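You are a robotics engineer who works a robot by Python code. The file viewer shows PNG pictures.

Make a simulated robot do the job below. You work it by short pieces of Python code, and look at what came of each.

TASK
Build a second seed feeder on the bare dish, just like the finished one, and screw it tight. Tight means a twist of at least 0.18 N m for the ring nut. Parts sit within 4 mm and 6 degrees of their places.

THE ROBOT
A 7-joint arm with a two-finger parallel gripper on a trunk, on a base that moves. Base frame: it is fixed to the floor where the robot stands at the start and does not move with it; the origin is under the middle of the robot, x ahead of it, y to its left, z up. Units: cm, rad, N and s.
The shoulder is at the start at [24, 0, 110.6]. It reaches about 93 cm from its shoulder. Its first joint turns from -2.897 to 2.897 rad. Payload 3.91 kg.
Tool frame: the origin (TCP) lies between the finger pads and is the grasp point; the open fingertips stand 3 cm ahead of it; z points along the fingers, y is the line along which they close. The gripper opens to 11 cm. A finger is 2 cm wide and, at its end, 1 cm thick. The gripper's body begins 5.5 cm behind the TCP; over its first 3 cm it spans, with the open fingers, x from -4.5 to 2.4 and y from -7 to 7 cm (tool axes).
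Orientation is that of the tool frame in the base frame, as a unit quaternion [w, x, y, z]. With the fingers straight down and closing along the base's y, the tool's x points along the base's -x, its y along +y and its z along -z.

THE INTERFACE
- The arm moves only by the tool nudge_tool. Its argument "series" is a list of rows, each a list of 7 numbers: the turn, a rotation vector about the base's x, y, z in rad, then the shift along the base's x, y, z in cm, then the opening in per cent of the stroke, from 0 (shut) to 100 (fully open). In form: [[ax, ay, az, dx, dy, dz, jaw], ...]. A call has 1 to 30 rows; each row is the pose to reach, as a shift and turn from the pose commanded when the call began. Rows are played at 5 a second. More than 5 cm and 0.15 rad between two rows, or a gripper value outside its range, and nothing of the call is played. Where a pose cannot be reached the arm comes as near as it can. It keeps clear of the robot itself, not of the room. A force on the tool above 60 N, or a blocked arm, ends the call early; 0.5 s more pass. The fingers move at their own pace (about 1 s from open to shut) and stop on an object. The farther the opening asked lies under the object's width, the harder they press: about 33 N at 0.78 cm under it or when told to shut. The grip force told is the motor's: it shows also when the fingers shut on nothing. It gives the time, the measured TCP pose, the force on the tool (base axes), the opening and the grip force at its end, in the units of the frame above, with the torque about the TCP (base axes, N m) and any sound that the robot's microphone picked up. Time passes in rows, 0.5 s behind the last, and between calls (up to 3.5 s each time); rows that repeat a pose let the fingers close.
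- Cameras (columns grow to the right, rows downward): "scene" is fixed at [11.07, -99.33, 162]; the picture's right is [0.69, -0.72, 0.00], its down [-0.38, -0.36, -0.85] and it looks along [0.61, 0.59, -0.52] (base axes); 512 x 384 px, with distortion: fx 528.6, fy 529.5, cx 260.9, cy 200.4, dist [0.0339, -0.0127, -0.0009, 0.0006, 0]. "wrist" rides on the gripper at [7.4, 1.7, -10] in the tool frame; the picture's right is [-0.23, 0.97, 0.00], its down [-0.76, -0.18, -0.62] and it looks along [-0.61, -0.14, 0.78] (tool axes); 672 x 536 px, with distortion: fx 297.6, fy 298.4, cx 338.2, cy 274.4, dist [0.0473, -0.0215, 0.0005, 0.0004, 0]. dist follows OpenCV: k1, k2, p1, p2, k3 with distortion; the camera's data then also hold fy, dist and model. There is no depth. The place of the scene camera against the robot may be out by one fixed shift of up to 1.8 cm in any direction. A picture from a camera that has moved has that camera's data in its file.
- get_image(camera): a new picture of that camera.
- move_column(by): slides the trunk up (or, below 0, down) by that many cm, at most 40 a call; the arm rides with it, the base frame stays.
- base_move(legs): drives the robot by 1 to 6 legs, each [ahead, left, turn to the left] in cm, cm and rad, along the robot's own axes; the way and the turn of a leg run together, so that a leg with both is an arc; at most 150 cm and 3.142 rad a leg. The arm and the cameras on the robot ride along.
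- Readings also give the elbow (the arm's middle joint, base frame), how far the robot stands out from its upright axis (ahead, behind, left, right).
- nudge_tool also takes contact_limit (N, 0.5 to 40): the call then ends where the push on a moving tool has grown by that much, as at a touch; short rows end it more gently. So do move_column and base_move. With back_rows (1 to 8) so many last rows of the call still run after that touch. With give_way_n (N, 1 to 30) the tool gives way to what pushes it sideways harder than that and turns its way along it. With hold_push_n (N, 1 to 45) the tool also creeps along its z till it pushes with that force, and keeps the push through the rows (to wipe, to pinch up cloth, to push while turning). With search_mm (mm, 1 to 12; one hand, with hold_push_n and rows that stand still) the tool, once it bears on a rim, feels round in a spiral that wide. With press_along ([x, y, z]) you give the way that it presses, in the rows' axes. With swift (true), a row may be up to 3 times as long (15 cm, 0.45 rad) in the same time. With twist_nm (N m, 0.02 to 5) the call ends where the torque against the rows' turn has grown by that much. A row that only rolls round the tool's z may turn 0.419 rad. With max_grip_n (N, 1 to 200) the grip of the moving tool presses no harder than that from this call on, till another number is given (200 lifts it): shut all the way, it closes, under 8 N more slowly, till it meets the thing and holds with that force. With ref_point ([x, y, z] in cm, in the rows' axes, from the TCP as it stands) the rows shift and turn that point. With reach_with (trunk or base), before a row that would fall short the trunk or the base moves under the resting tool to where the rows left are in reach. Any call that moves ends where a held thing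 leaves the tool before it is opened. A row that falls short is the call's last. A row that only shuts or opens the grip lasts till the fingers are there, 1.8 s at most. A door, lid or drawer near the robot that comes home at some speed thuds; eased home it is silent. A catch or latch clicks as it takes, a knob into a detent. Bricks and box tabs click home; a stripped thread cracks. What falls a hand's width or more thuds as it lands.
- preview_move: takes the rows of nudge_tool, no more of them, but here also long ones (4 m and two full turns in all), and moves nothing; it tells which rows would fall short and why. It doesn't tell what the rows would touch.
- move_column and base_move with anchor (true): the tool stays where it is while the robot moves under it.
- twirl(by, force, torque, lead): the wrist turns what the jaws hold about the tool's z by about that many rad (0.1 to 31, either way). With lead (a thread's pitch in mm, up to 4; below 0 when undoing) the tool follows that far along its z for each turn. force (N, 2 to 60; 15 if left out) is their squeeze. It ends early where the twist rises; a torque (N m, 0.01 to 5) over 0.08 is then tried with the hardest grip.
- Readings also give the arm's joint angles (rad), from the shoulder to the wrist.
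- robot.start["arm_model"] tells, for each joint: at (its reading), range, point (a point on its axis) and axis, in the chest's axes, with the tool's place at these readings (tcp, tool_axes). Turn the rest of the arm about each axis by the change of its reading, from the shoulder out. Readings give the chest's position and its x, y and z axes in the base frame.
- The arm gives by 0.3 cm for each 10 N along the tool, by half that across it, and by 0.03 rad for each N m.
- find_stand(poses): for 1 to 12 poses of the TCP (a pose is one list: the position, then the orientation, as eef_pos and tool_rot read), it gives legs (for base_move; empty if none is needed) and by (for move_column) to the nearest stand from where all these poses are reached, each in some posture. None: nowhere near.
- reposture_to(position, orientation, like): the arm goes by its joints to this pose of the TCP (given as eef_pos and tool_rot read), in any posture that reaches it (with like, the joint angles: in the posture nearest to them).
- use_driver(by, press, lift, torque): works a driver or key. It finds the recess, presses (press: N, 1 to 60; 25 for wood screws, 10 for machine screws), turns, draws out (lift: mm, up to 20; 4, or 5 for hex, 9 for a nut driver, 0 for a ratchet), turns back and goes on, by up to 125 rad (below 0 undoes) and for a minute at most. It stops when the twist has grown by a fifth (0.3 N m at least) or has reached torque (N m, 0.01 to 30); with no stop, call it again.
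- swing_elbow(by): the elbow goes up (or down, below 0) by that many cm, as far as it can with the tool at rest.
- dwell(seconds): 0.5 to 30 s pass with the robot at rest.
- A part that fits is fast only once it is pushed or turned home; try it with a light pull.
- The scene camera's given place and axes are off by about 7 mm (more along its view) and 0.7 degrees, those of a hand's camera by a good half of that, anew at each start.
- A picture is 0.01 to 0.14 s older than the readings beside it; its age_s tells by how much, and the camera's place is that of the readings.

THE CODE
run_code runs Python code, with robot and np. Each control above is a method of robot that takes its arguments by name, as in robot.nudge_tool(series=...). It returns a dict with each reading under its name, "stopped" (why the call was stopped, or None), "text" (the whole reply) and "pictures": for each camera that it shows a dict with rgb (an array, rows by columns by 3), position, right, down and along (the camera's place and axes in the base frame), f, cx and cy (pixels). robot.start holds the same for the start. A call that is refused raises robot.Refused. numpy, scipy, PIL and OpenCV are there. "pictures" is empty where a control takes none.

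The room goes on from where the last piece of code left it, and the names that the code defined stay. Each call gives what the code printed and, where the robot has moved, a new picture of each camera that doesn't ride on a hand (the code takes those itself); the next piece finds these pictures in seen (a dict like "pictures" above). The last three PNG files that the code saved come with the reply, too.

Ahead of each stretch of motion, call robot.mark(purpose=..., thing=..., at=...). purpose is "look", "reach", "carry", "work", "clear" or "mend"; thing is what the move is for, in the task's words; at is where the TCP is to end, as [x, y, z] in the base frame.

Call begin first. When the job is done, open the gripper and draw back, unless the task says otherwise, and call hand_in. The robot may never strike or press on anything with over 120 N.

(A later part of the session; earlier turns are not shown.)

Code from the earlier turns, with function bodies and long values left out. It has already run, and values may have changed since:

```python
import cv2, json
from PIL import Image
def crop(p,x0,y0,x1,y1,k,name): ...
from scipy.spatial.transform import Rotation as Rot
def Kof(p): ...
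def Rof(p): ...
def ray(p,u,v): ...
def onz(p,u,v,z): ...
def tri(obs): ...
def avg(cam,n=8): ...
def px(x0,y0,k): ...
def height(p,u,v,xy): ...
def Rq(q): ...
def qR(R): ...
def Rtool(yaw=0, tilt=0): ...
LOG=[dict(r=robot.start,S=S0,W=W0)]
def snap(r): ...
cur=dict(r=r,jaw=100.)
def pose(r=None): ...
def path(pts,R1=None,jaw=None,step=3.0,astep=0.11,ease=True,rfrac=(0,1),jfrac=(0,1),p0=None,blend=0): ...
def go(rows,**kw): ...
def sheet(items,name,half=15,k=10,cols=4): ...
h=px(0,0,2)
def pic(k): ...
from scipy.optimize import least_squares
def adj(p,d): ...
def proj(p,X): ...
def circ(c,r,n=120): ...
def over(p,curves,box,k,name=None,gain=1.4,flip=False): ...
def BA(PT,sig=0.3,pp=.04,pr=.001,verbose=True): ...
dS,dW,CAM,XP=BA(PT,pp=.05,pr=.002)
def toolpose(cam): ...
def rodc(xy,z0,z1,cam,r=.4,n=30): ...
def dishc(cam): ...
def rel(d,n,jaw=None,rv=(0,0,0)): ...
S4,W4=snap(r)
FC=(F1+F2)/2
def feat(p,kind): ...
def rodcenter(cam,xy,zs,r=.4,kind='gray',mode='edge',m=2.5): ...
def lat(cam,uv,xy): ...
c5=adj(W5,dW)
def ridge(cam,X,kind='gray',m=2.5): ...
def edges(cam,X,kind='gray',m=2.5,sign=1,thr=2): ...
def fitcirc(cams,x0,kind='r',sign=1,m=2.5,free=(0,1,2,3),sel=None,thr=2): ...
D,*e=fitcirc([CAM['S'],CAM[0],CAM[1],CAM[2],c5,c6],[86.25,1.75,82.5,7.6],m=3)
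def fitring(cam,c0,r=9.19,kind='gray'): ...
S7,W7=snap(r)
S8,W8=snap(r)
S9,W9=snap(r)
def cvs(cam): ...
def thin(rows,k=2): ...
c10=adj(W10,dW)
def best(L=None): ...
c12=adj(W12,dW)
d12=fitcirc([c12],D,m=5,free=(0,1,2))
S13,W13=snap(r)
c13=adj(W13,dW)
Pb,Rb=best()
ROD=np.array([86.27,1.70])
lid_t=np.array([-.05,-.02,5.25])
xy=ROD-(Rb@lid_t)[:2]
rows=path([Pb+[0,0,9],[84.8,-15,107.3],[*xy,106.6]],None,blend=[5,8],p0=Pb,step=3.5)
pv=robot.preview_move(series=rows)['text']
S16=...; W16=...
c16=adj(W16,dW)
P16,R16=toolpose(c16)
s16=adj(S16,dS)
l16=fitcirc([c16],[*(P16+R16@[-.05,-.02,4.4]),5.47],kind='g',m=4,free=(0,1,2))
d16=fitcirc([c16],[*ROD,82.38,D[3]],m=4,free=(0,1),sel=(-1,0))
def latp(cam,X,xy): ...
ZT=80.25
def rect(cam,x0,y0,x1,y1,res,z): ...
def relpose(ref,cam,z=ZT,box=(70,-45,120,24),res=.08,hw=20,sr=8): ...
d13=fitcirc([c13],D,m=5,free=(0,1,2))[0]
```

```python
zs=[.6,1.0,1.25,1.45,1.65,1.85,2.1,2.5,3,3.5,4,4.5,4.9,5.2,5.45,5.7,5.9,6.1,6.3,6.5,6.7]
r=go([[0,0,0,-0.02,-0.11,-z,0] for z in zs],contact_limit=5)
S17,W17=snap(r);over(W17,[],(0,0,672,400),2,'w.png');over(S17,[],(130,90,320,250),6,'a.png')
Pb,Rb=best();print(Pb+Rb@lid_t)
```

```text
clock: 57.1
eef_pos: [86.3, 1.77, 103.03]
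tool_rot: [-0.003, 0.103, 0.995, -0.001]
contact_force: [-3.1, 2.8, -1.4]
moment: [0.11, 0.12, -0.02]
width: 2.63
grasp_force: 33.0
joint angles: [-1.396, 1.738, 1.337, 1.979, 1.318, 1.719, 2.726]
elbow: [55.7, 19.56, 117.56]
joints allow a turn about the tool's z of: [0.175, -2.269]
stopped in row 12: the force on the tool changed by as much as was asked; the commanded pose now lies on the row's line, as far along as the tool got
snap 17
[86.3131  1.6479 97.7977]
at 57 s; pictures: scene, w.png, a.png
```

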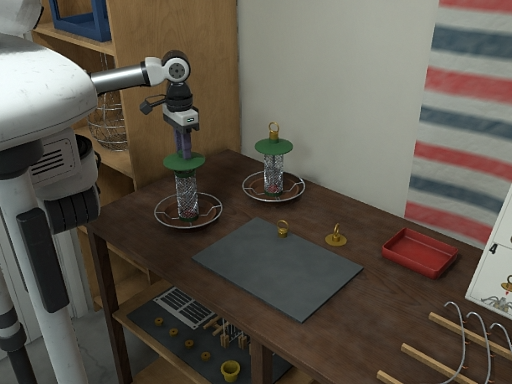

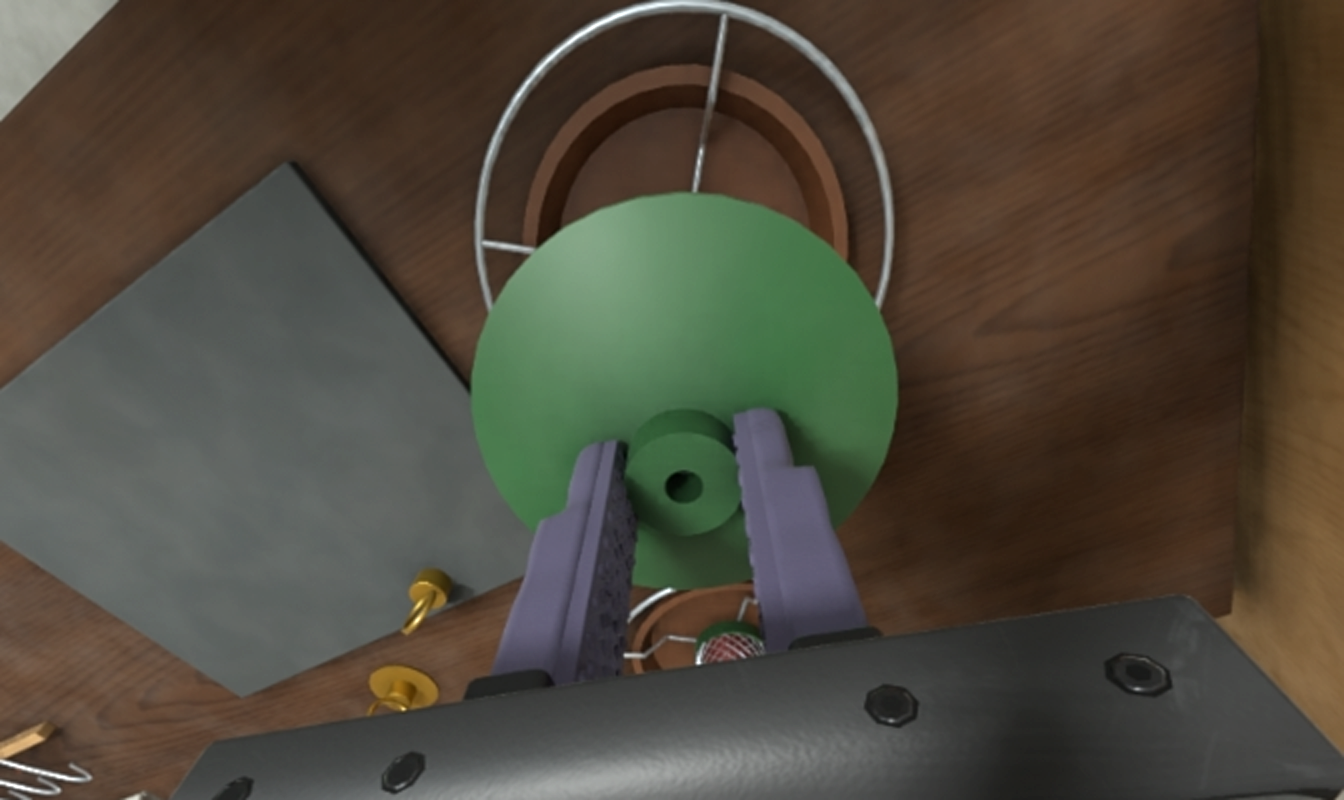

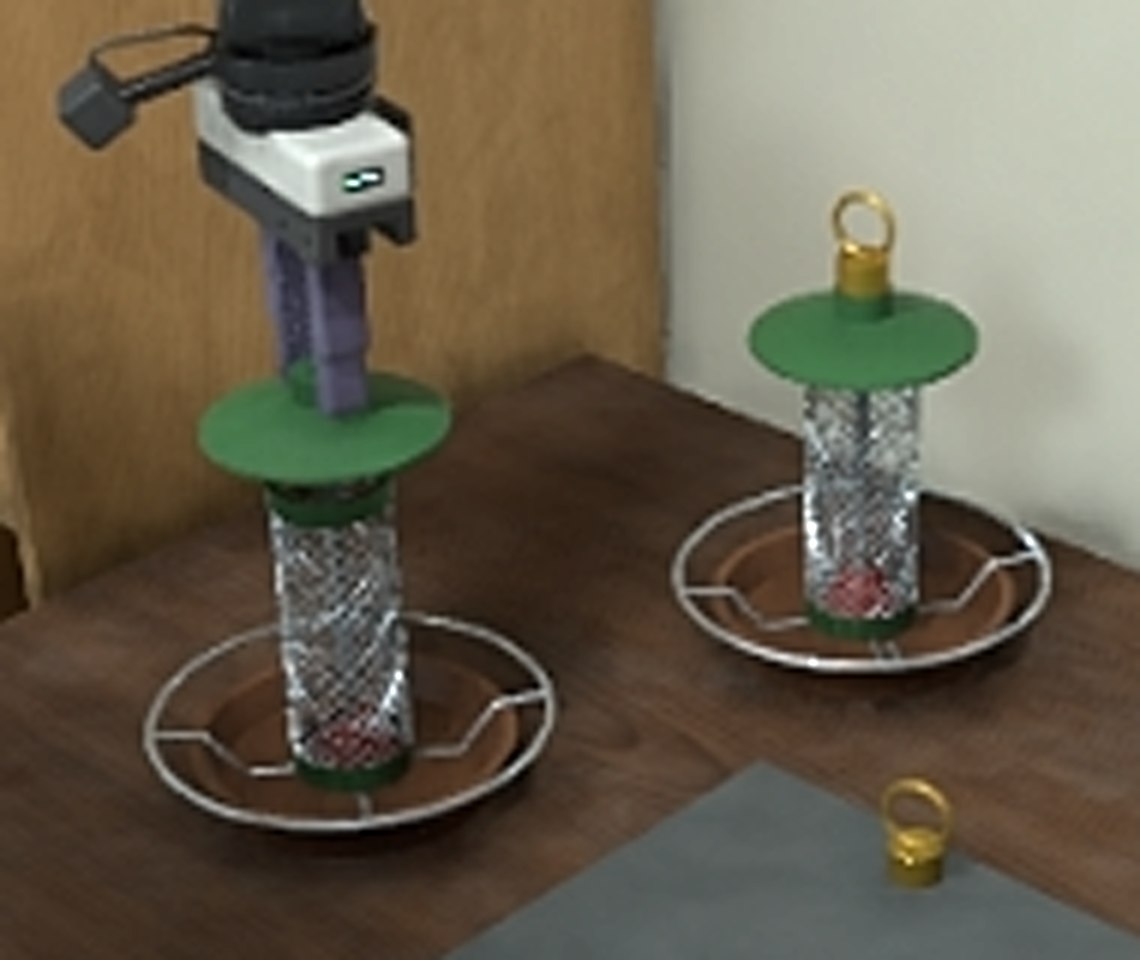

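```python
zs=[.2,.6,1.0,1.3,1.55,1.75,1.95,2.15,2.35,2.55,2.75,2.95]
r=go([[0,0,0,-0.08,0.07,-z,0] for z in zs],contact_limit=8)
S18,W18=snap(r);over(W18,[],(0,0,672,400),2,'w.png');over(S18,[],(130,90,320,250),6,'a.png')
Pb,Rb=best();print(Pb+Rb@lid_t)
fl=fitcirc([CAM['S']],[*FC[:2],96.4,5.47],kind='g-r',m=3,free=(0,1,2),sel=(-.2,1));print('finished roof rim',fl,height(CAM['S'],*proj(CAM['S'],fl[0][:3])[0],FC[:2]))
```

```text
clock: 59.8
eef_pos: [86.21, 1.73, 100.87]
tool_rot: [-0.001, 0.105, 0.995, -0.002]
contact_force: [-0.6, -1.0, 1.5]
moment: [0.04, -0.07, -0.03]
width: 2.63
grasp_force: 33.1
joint angles: [-1.405, 1.71, 1.372, 2.005, 1.358, 1.689, 2.721]
elbow: [55.17, 19.93, 116.73]
joints allow a turn about the tool's z of: [0.175, -2.793]
stopped in row 11: the force on the tool changed by as much as was asked; the commanded pose now lies on the row's line, as far along as the tool got
snap 18
[86.2429  1.7218 95.5611]
finished roof rim (array([113.1159,  -5.7011,  95.8353,   5.47  ]), [102], 0.103) [112.2349  -6.5165  96.4033]
at 60 s; pictures: scene, w.png, a.png
```

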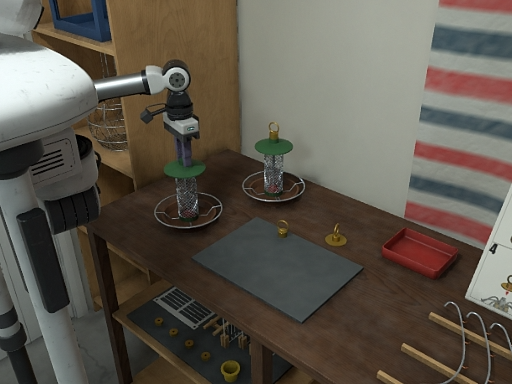

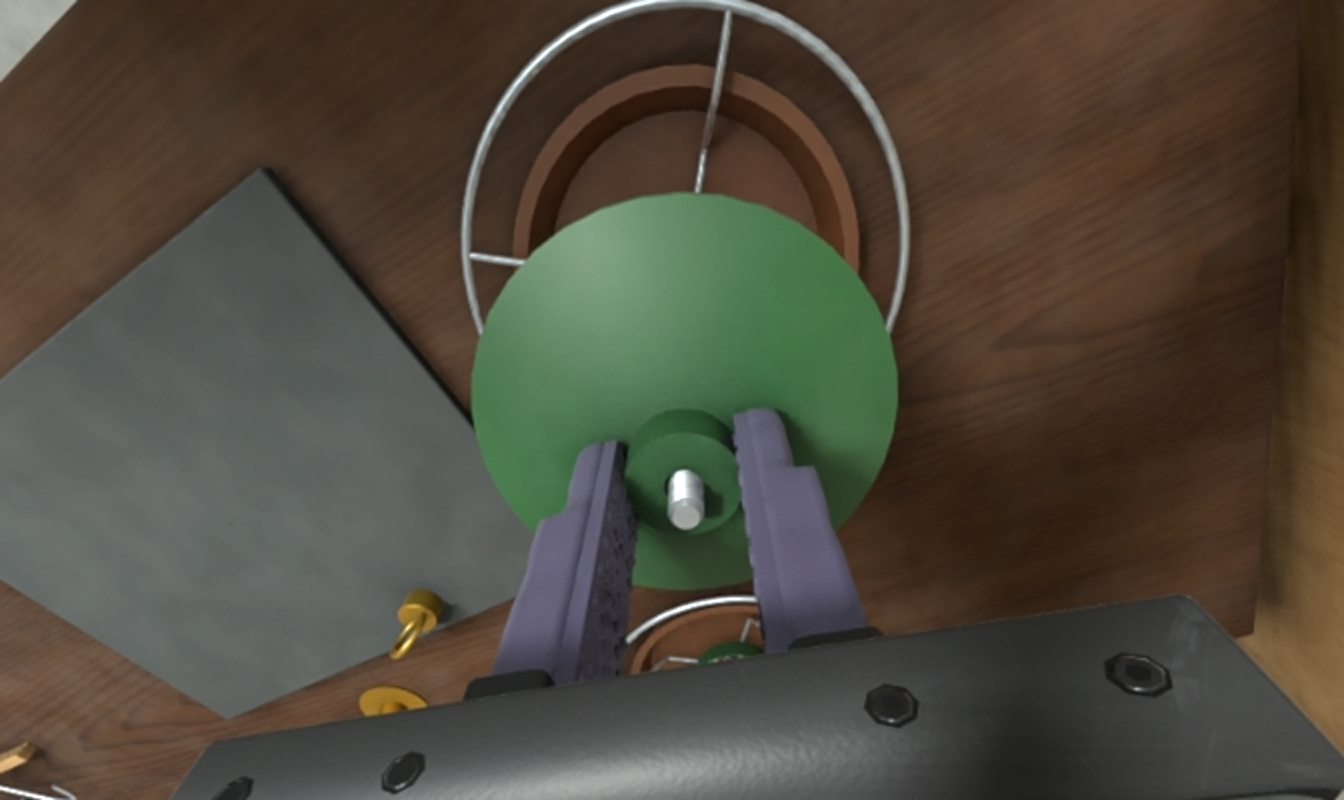

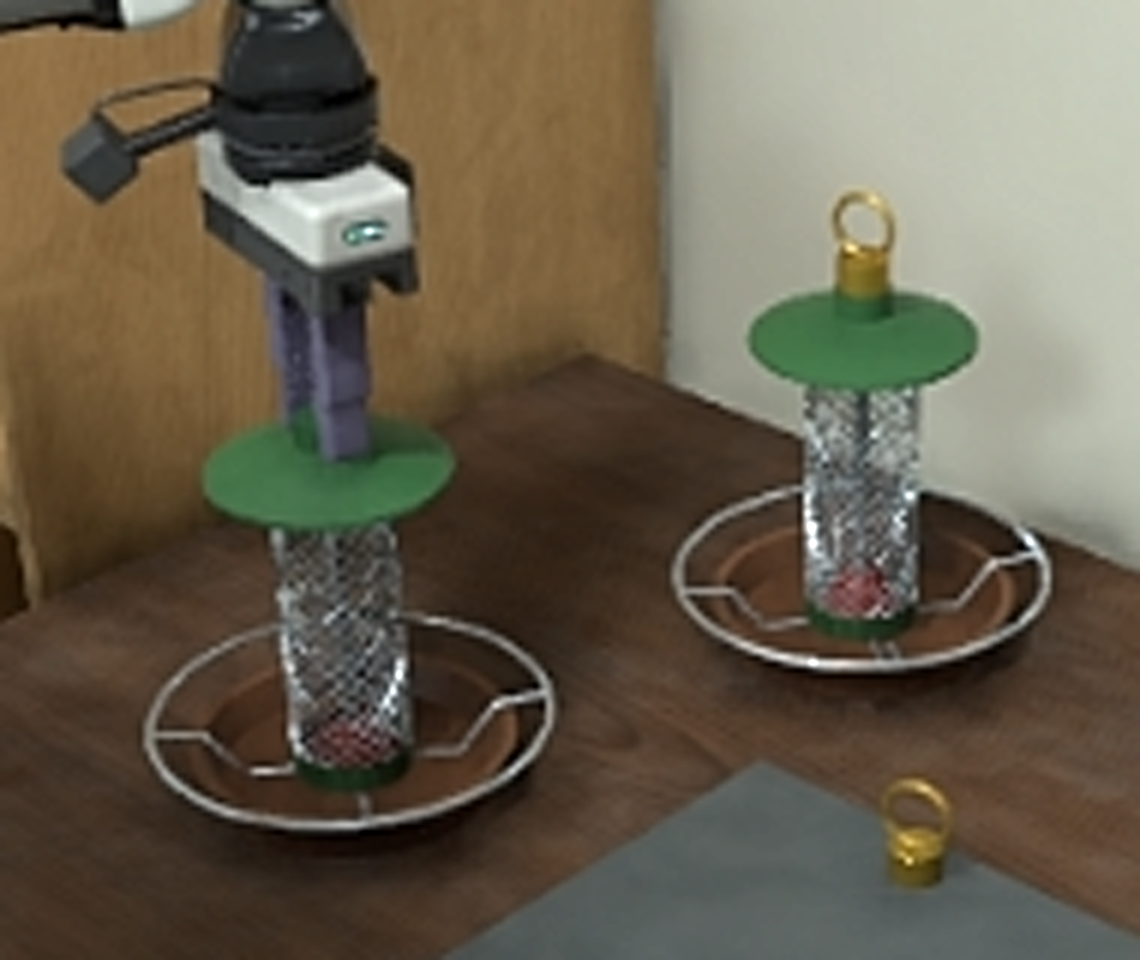

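```python
ROD=np.array([86.24,1.71])
c4=adj(W4,dW);c7=adj(W7,dW);c8=adj(W8,dW);c9=adj(W9,dW);c18=adj(W18,dW)
nc,e=tri([(CAM[2],*h(658,490)),(CAM[3],*h(754,538)),(c4,*h(771,594)),(c5,*h(115,252)),(c7,*h(111,358)),(c8,*h(100,620))]);print(nc,e)
def vring(c,r,ang,n=60):
    t=np.linspace(0,2*np.pi,n,endpoint=False);return np.array(c)+r*np.c_[np.cos(t)*np.cos(ang),np.cos(t)*np.sin(ang),np.sin(t)]
def fitv(cams,x):
    x=np.array(x,float)
    for it in range(5):
        OB=[[o for o in ridge(cam,vring(x[:3],x[3],x[4]),'r',m=5) if not 37<o[0]<53] for cam in cams]
        f=lambda x:np.concatenate([[(proj(cam,vring(x[:3],x[3],x[4]))[o[0]]-o[1])@o[2] for o in ob] for cam,ob in zip(cams,OB)])
        x=least_squares(f,x,loss='cauchy',f_scale=1).x
    return x
NV=fitv([CAM[1],CAM[2],c5,c7,c10],[*nc,1.35,np.radians(-75)]);print(NV,np.degrees(NV[4]))
def nutc(x,zb=80.75): return [vring(x[:3],x[3],x[4],40),circ([*x[:2],zb],1.2,30),circ([*x[:2],zb+1.6],1.2,30),vring(x[:3],x[3]+.18,x[4],40)]
tiles=[]
for cam in (CAM[2],CAM[3],c4,c5,c8,c10):
    u=proj(cam,NV[:3]-[0,0,.7])[0].astype(int);x0=int(np.clip(u[0]-40,0,592));tiles.append(over(cam,nutc(NV),(x0,u[1]-40,x0+80,u[1]+40),6))
Image.fromarray(np.vstack([np.hstack(tiles[:3]),np.hstack(tiles[3:])])).save('a.png')
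over(c7,[],(325,255,370,305),18,'b.png',flip=True)
```

```text
[ 97.7789 -23.2315  83.9507] [np.float64(0.07575322337794804), np.float64(0.01444368882996731), np.float64(0.07280758523526748), np.float64(0.07846244009818515), np.float64(0.1513353172950169), np.float64(0.07175184831804224)]
[ 97.5744 -23.3135  84.2819   1.2979  -1.3226] -75.78109832232025
at 60 s; pictures: a.png, b.png
```

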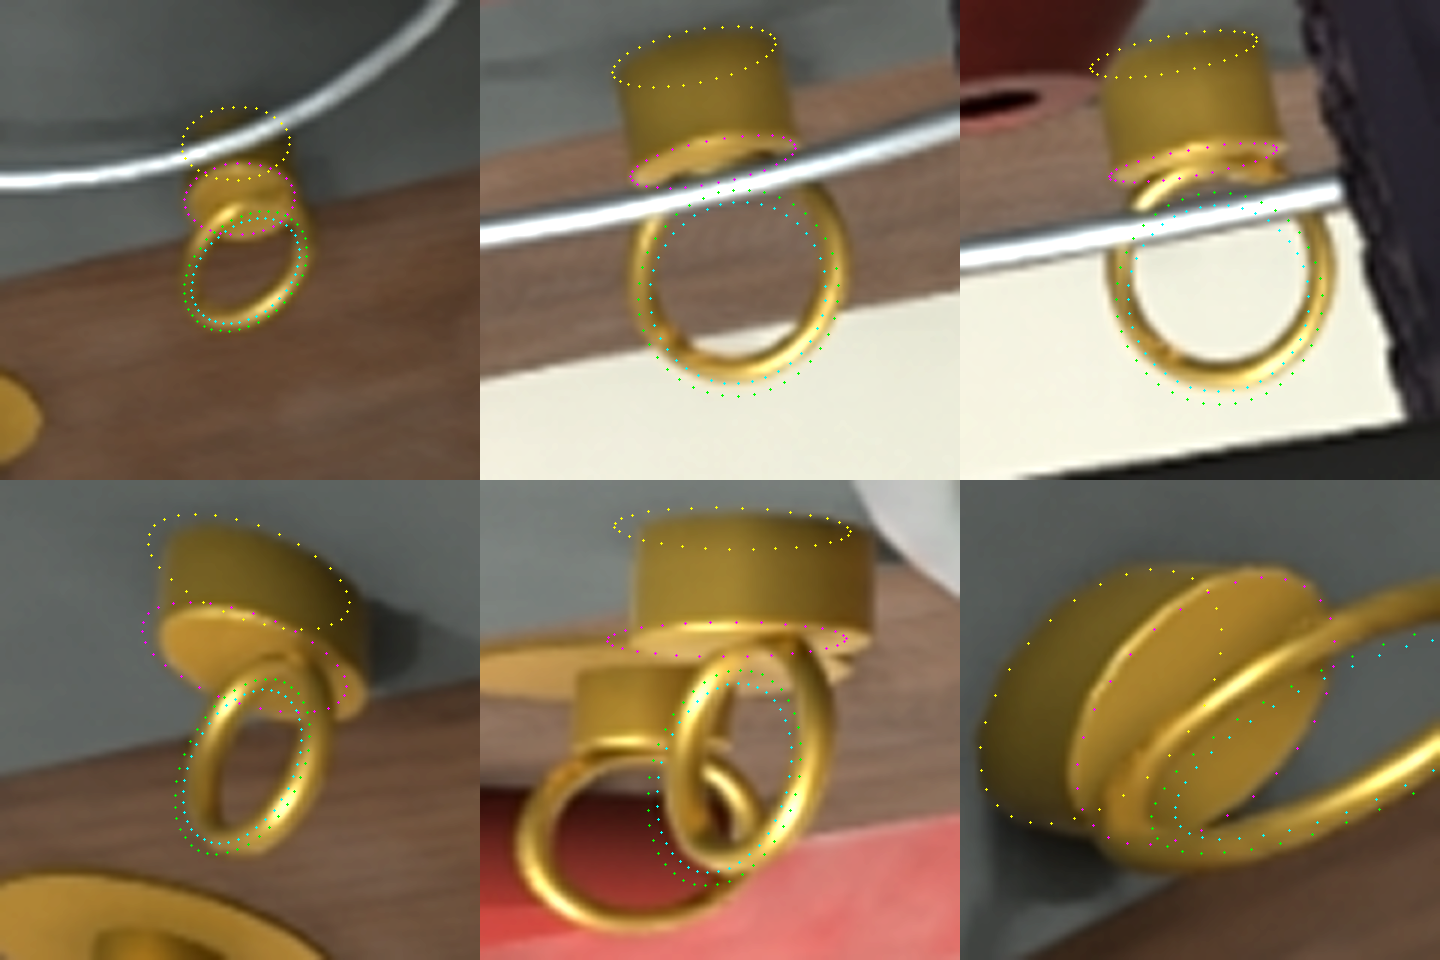

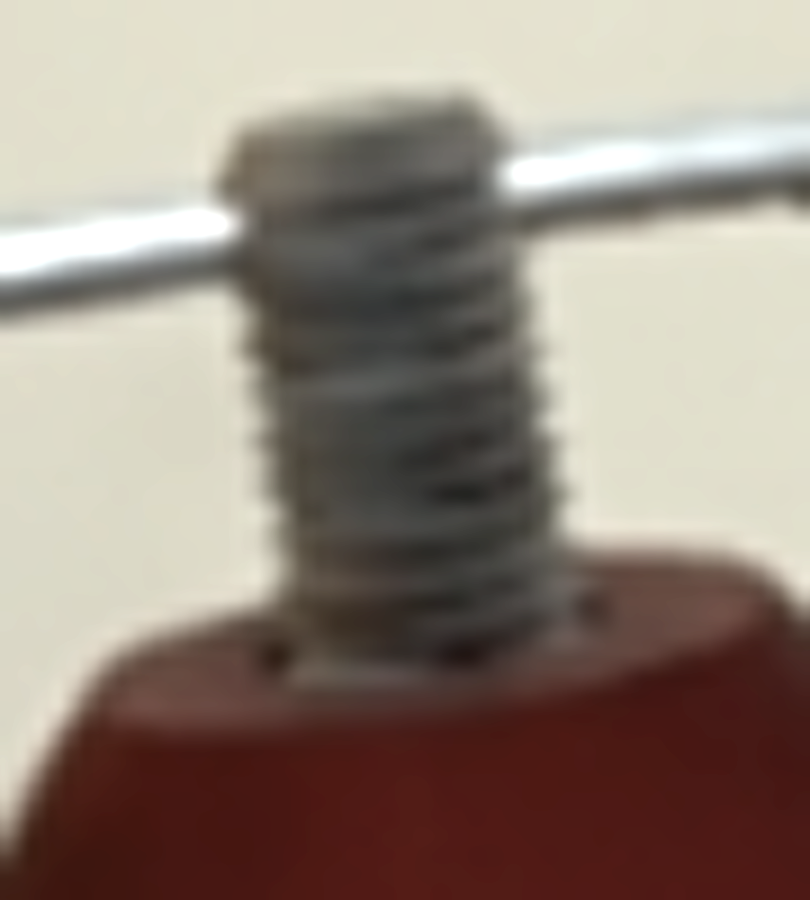

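```python
robot.mark(purpose='clear',thing='roof',at=[86.2,1.7,106.8])
r=go(rel([0,0,0],1,jaw=42))
r=robot.move_column(by=6.0);cur['r']=r;print(r['text'])
S19,W19=snap(r);Pb,Rb=best()
NUT=np.array([97.78,-23.25]);Rn=Rtool(104,0)
rows=path([[93,-13,104],[*NUT,98],[*NUT,87]],Rn,44,blend=[8,4],p0=Pb,rfrac=(0,.85),step=3.5,astep=.14)
pv=robot.preview_move(series=rows)['text'];print(len(rows),pv)
if 'fall short' not in pv:
    robot.mark(purpose='reach',thing='ring nut',at=[97.78,-23.25,84])
    r=go(rows);S20,W20=snap(r);over(W20,[],(0,0,672,400),2,'w.png');over(S20,[],(140,90,380,300),5,'a.png')
over(W19,[],(200,0,480,320),3,'b.png')
```

```text
clock: 60.6
eef_pos: [86.44, 1.73, 100.81]
tool_rot: [-0.001, 0.105, 0.995, -0.002]
contact_force: [-0.4, -0.3, 0.4]
mean force: [-0.12, 0.2, 1.26]
moment: [0.06, 0.01, -0.02]
width: 4.66
grasp_force: 0.1
joint angles: [-1.405, 1.709, 1.374, 2.007, 1.36, 1.689, 2.721]
elbow: [55.43, 20.06, 116.3]
joints allow a turn about the tool's z of: [0.175, -2.793]
clock: 61.9
eef_pos: [86.29, 1.69, 106.76]
tool_rot: [-0.001, 0.104, 0.995, -0.002]
contact_force: [-0.1, -0.7, -0.1]
moment: [0.0, -0.01, 0.04]
width: 4.66
grasp_force: 0.1
joint angles: [-1.405, 1.705, 1.375, 2.009, 1.363, 1.689, 2.719]
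elbow: [55.66, 20.13, 122.3]
trunk travel left (down, up): [-68.2, 0.0]
robot x, y, heading: [21.97, -14.59, -0.003]
stands out: [69.3, 34.0, 41.5, 34.0]
chest position: [36.05, -14.58, 116.75]
chest axes: [[1.0, -0.0019, -0.0003], [0.0019, 1.0, -0.0001], [0.0003, 0.0001, 1.0]]
snap 19
23 every row is in reach
clock: 66.9
eef_pos: [97.92, -23.09, 87.14]
tool_rot: [0.001, 0.786, -0.618, 0.001]
contact_force: [0.8, 0.0, -0.1]
moment: [-0.03, 0.0, 0.01]
width: 4.66
grasp_force: 0.0
joint angles: [-0.653, 1.618, 1.85, 1.679, 1.552, 1.286, 0.311]
elbow: [76.63, 4.47, 117.36]
joints allow a turn about the tool's z of: [2.618, -3.316]
snap 20
at 67 s; pictures: scene, w.png, a.png, b.png
```

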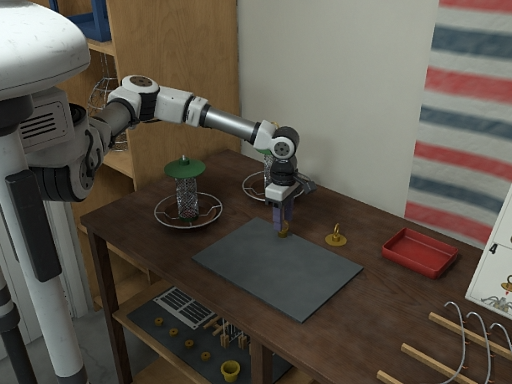

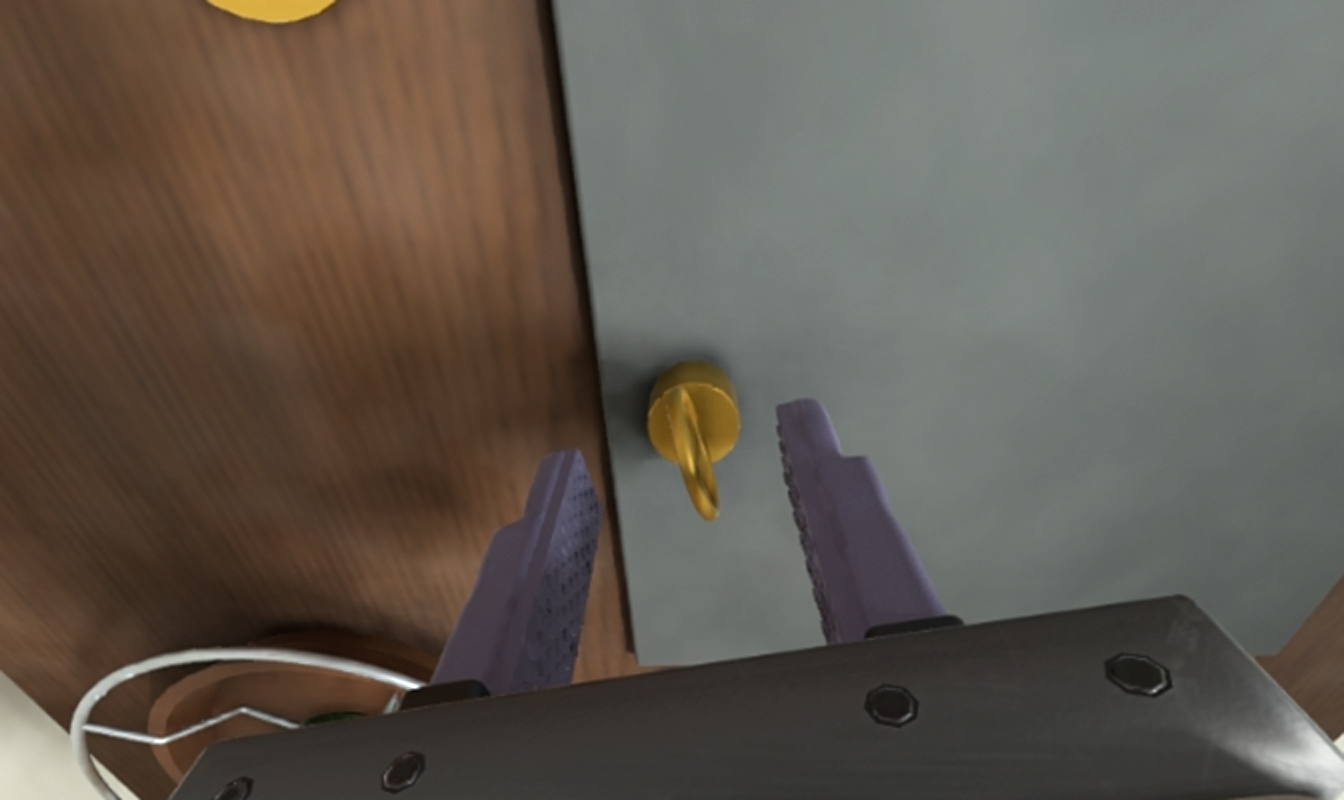

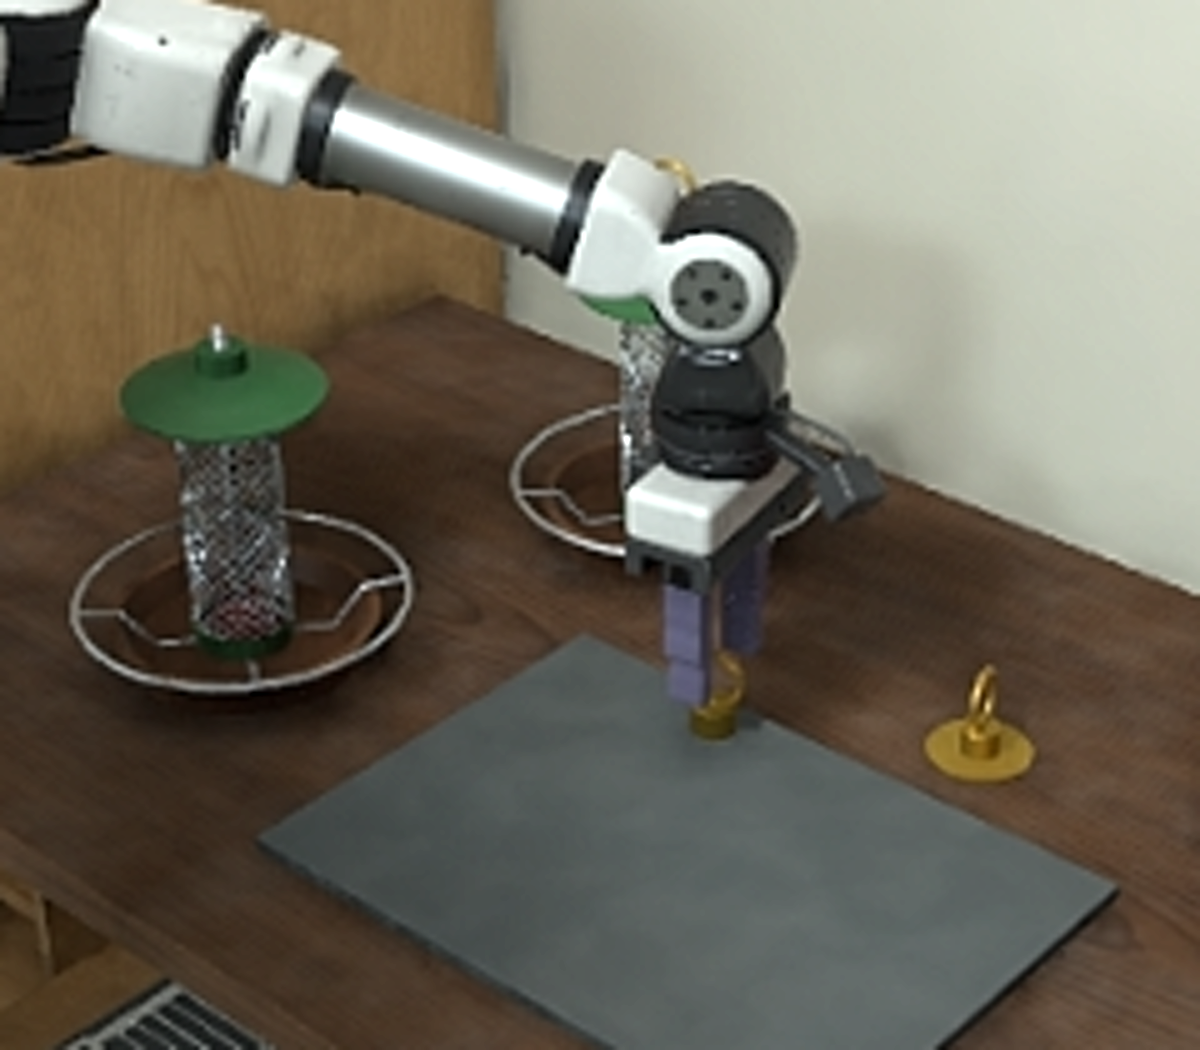

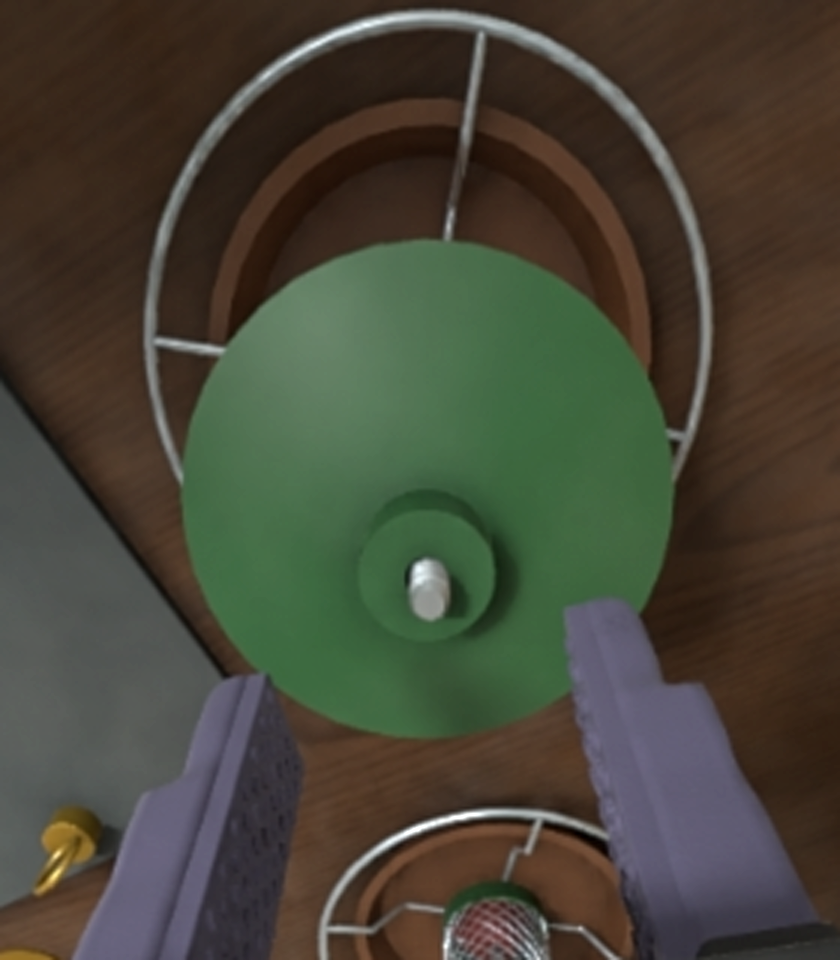

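```python
c20=adj(W20,dW);P20,R20=toolpose(c20);Pb,Rb=best();dz=P20[2]-Pb[2];print(P20,Pb)
n0=onz(c20,*h(693.5,423),82.28+dz)
n20=fitcirc([c20],[*n0,1.2],kind='b',sign=-1,m=4,free=(0,1,3),sel=(-.1,1));print(n20)
n20b=fitcirc([c20],[*n0[:2],80.72+dz,1.2],kind='b',sign=-1,m=4,free=(0,1),sel=(-1,-.3));print(n20b)
d=np.r_[(n20[0][:2]+n20b[0][:2])/2-P20[:2],80.72+3.25-Pb[2]];print(d)
if np.linalg.norm(d[:2])<.6:
    r=go([[0,0,0,float(d[0]),float(d[1]),float(d[2]*t),j] for t,j in((.35,40),(.7,37),(.9,35),(1,34))],contact_limit=4)
    r=go(rel([0,0,0],1,jaw=0))
    S21,W21=snap(r);c21=adj(W21,dW);P21,R21=toolpose(c21)
    n21=fitcirc([c21],[*(P21+R21@[0,0,1.7]),1.2],kind='b',sign=-1,m=4,free=(0,1),sel=(.2,1));print(n21,R21.T@(n21[0][:3]-P21))
    n21b=fitcirc([c21],[*(P21+R21@[0,0,3.25]),1.2],kind='b',sign=-1,m=4,free=(0,1),sel=(-1,-.3));print(n21b,R21.T@(n21b[0][:3]-P21))
    over(c21,[circ(n21[0][:3],1.2,40),circ(n21b[0][:3],1.2,40)],(285,190,400,320),8,'w.png')
```

```text
[ 97.7618 -23.1528  87.0808] [ 97.8223 -23.1426  87.1007]
(array([ 97.576 , -23.2516,  82.2601,   1.2713]), [76], 0.198)
(array([ 97.4935, -23.1955,  80.7001,   1.2   ]), [62], 0.203)
[-0.227  -0.0708 -3.1307]
clock: 68.8
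eef_pos: [97.68, -23.37, 84.07]
tool_rot: [0.001, 0.787, -0.617, 0.001]
contact_force: [-0.6, 0.5, -0.8]
moment: [-0.02, 0.01, 0.02]
width: 3.76
grasp_force: 0.0
joint angles: [-0.641, 1.58, 1.89, 1.665, 1.592, 1.25, 0.3]
elbow: [76.86, 4.2, 116.14]
joints allow a turn about the tool's z of: [2.618, -3.316]
clock: 69.8
eef_pos: [97.69, -23.37, 84.07]
tool_rot: [0.001, 0.787, -0.617, 0.001]
contact_force: [0.3, 0.2, 0.4]
mean force: [-0.17, 0.0, -0.03]
moment: [-0.01, -0.03, 0.01]
width: 2.37
grasp_force: 33.3
joint angles: [-0.641, 1.58, 1.89, 1.665, 1.592, 1.25, 0.3]
elbow: [76.86, 4.2, 116.14]
joints allow a turn about the tool's z of: [2.618, -3.316]
snap 21
(array([ 97.587 , -23.3859,  82.5303,   1.2   ]), [61], 0.231) [-0.091  -0.0172  1.6997]
(array([ 97.5378, -23.4189,  80.9803,   1.2   ]), [50], 0.255) [-0.0756  0.0392  3.2497]
at 70 s; pictures: scene, w.png
```

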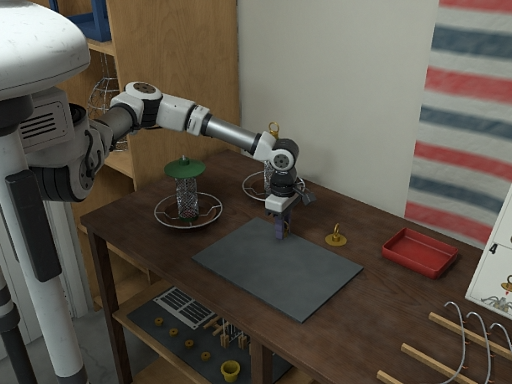

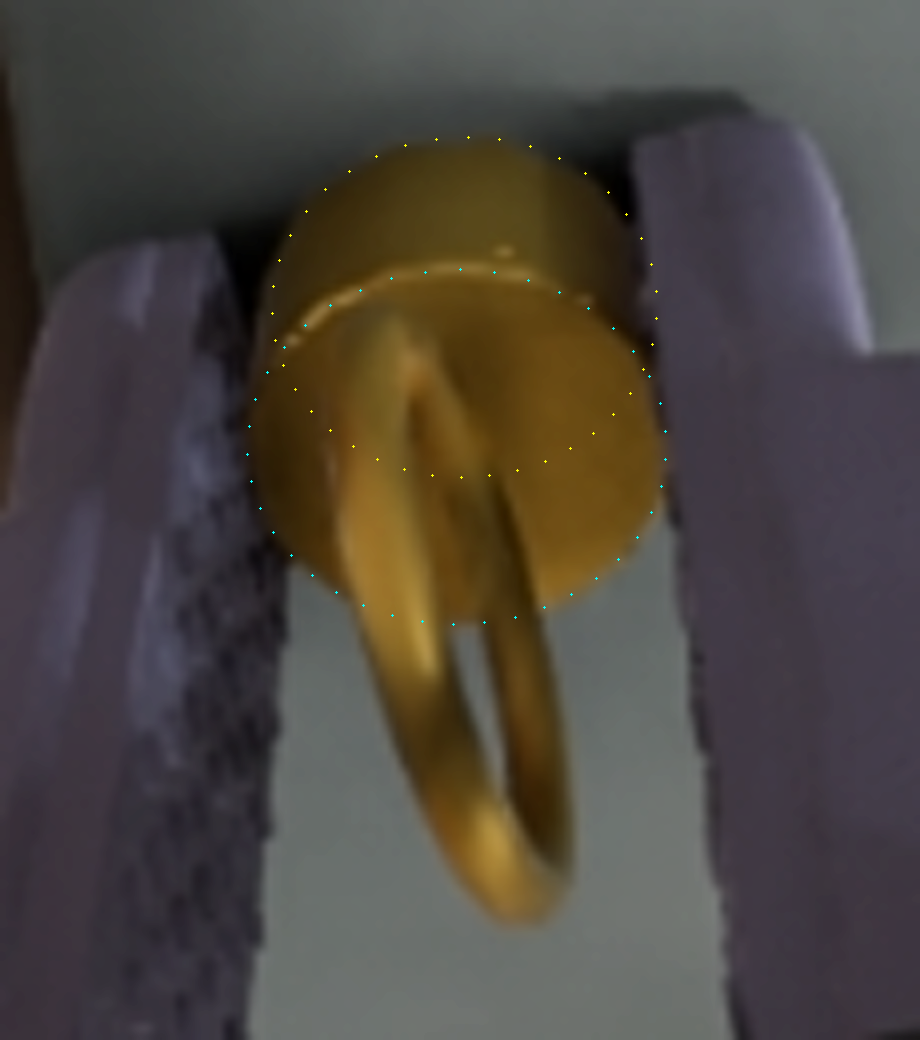

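```python
nut_t=np.array([-.11,0,3.3]);Pb,Rb=best()
Rs=Rtool(165,0);tg=np.array([*ROD,101.2])-Rs@nut_t
rows=path([Pb+[0,0,8],[91.5,-10,104.6],tg],Rs,blend=[5,6],p0=Pb,rfrac=(.15,1),step=3.2)
pv=robot.preview_move(series=rows)['text'];print(len(rows),pv);print((np.array(rows)[:,3:6]+Pb))
if 'fall short' not in pv:
    robot.mark(purpose='carry',thing='ring nut',at=[float(tg[0]),float(tg[1]),103.2])
    r=go(rows);S22,W22=snap(r);over(W22,[],(0,0,672,400),2,'w.png');over(S22,[],(130,70,320,250),6,'a.png')
```

```text
16 every row is in reach
[[ 97.6213 -23.4429  85.3776]
 [ 97.6213 -23.4429  87.0944]
 [ 97.5446 -23.2744  89.211 ]
 [ 97.2464 -22.6195  91.5666]
 [ 96.645  -21.2988  93.8846]
 [ 95.7637 -19.3634  95.9215]
 [ 94.7858 -17.2159  97.912 ]
 [ 93.7862 -15.0206  99.9466]
 [ 92.7601 -12.7624 101.894 ]
 [ 91.6456 -10.2872 103.3529]
 [ 90.4978  -7.7158 104.2144]
 [ 89.3948  -5.2276 104.5357]
 [ 88.3974  -2.9677 104.5398]
 [ 87.5386  -1.021  104.5231]
 [ 86.8456   0.5497 104.5097]
 [ 86.3463   1.6815 104.5   ]]
clock: 73.4
eef_pos: [86.24, 1.95, 104.42]
tool_rot: [0.001, 0.991, -0.131, -0.003]
contact_force: [-1.0, 0.9, -0.4]
moment: [0.0, 0.03, -0.01]
width: 2.37
grasp_force: 32.6
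joint angles: [-1.428, 1.869, 1.536, 2.023, 1.285, 1.478, -0.325]
elbow: [54.6, 19.03, 127.61]
joints allow a turn about the tool's z of: [3.316, -1.222]
snap 22
at 73 s; pictures: scene, w.png, a.png
```

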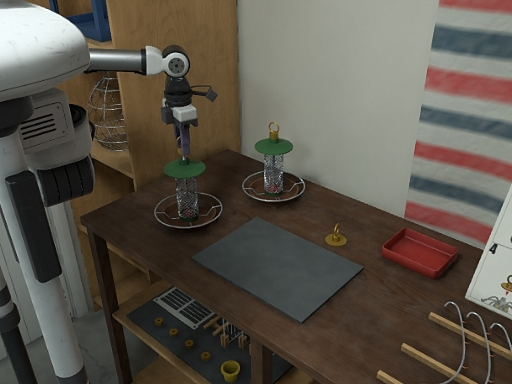

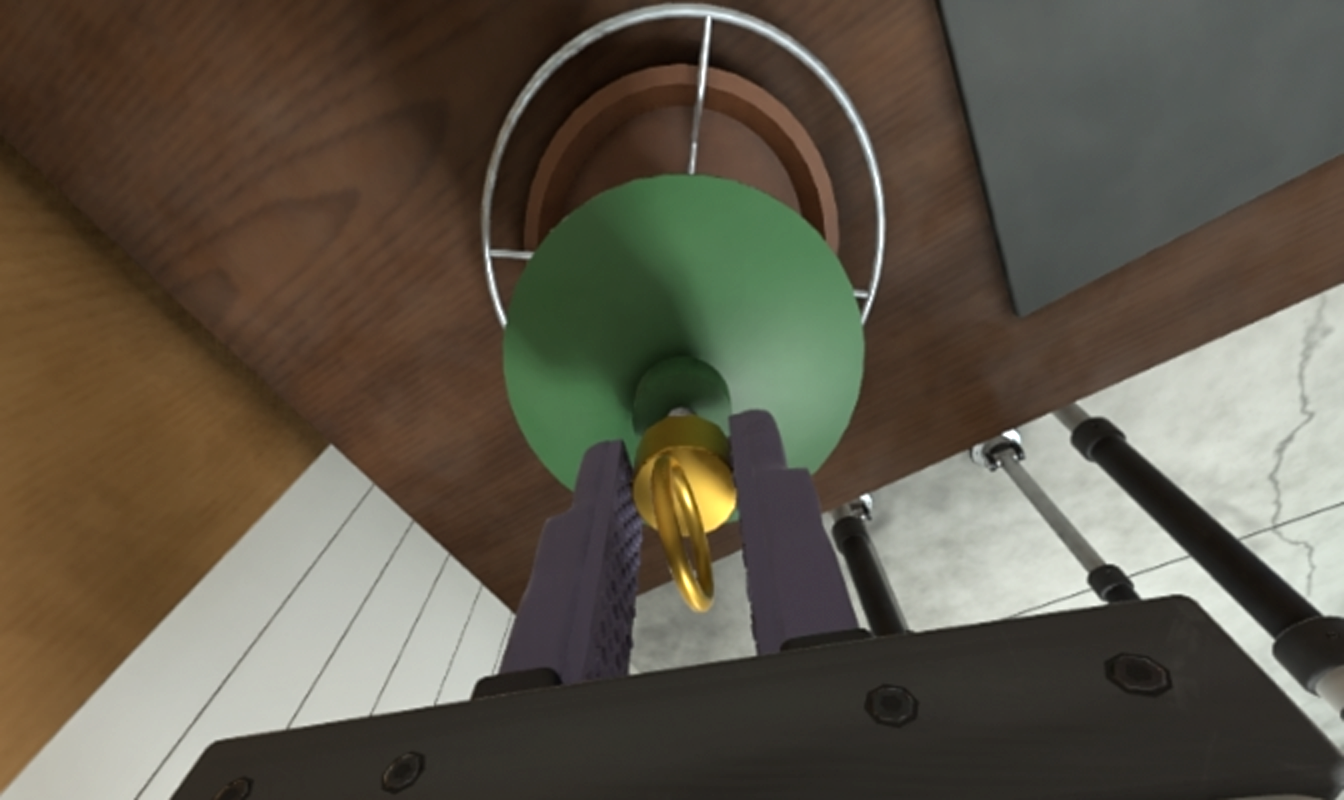

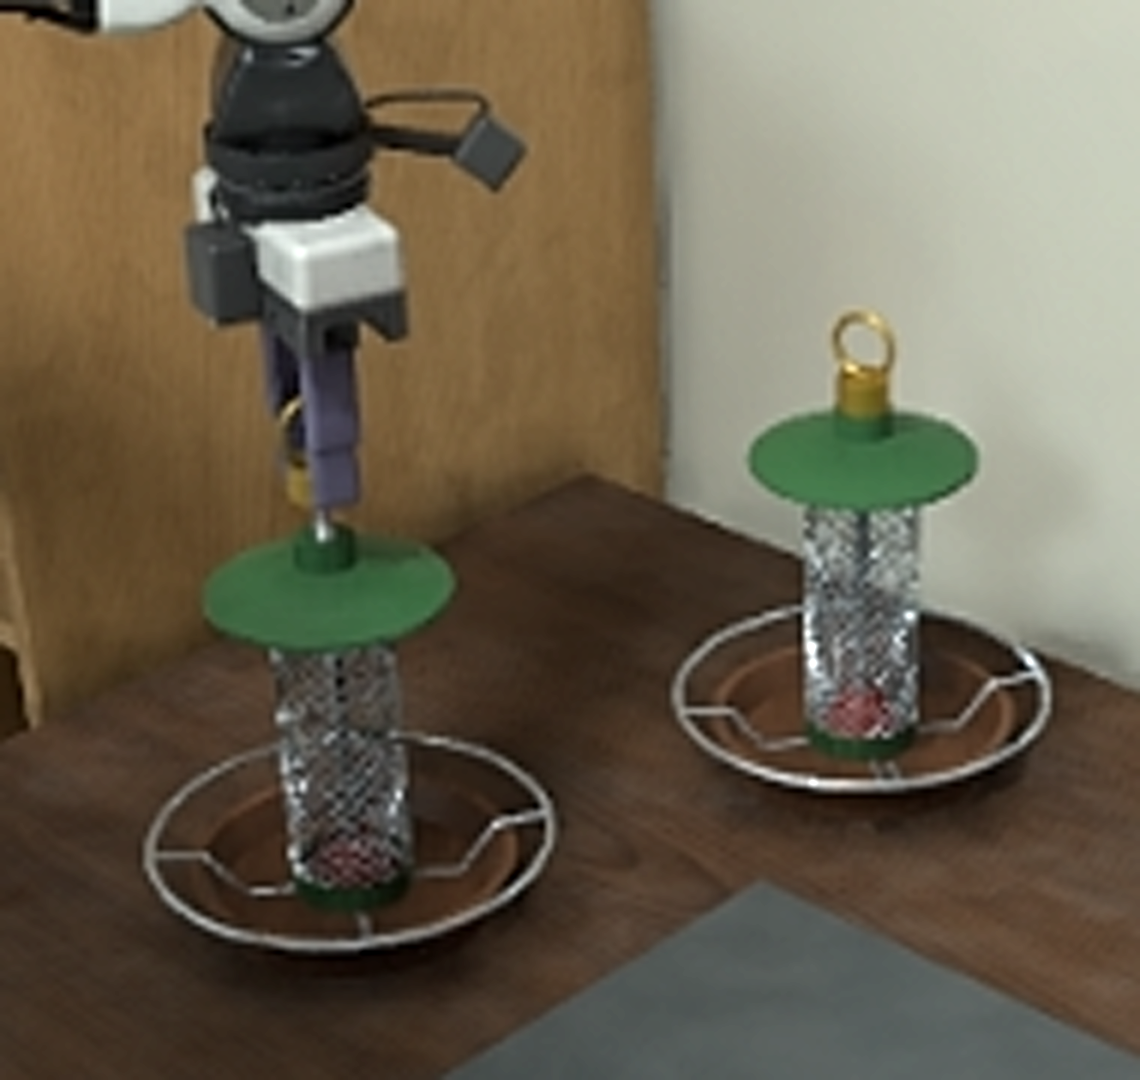

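```python
c22=adj(W22,dW);P22,R22=toolpose(c22);s22=adj(S22,dS)
def lidfit(cam):
    l=fitcirc([cam],[*ROD,96.42,5.47],kind='g-r',m=8,free=(0,1,2));l=fitcirc([cam],l[0],kind='g',m=2,free=(0,1,2));return l
l22=lidfit(c22);print('lid',l22,'tool z',R22[:,2],pose()[1][:,2])
n22=fitcirc([c22],[*(P22+R22@[-.1,0,1.7]),1.2],kind='r',m=4,free=(0,1,3),sel=(-.2,1));print(n22,R22.T@(n22[0][:3]-P22))
n22b=fitcirc([c22],[*(P22+R22@[-.1,0,3.3]),1.2],kind='r',m=4,free=(0,1),sel=(-1,-.3));print(n22b,R22.T@(n22b[0][:3]-P22))
nb=P22+R22@nut_t;print('nut',nb,'need',l22[0][:2]-nb[:2])
c19=adj(W19,dW);l19=lidfit(c19);rp=px(200,0,3)(429.5,603);print(l19,'rod top lat vs lid',lat(c19,rp,l19[0][:2]),height(c19,*rp,l19[0][:2]))
over(c22,[circ(n22[0][:3],n22[0][3],40),circ(nb,1.2,40),circ(l22[0][:3]+[0,0,2.5],1.35,40),circ(l22[0][:3]+[0,0,2.5],.44,20)],(295,170,390,310),8,'w.png')
sh=ROD-l22[0][:2];shz=96.42-l22[0][2]
over(s22,[circ(nb+[*sh,shz],1.2,30),circ([*ROD,98.92],1.35,30),circ([*ROD,96.42],5.47,60),[P22+[*sh,shz]+R22@[x,y,z] for x in(-1,1) for y in(1.2,2.2) for z in (0,1,2,3)]],(160,130,210,182),20,'a.png')
```

```text
lid (array([86.0073,  1.9498, 96.5445,  5.47  ]), [139], 0.149) tool z [-0.0039  0.0008 -1.    ] [-0.0062 -0.0012 -1.    ]
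(array([ 85.9893,   1.9118, 102.6516,   1.1787]), [87], 0.148) [-0.1408 -0.0041  1.7002]
(array([ 86.0158,   2.0249, 101.0516,   1.2   ]), [47], 0.336) [-0.1383 -0.1205  3.3001]
nut [ 86.0118   1.9012 101.0517] need [-0.0044  0.0486]
(array([86.2671,  1.6751, 96.5308,  5.47  ]), [165], 0.101) rod top lat vs lid 0.07063924140652394 [ 86.2962   1.7394 100.228 ]
at 73 s; pictures: w.png, a.png
```

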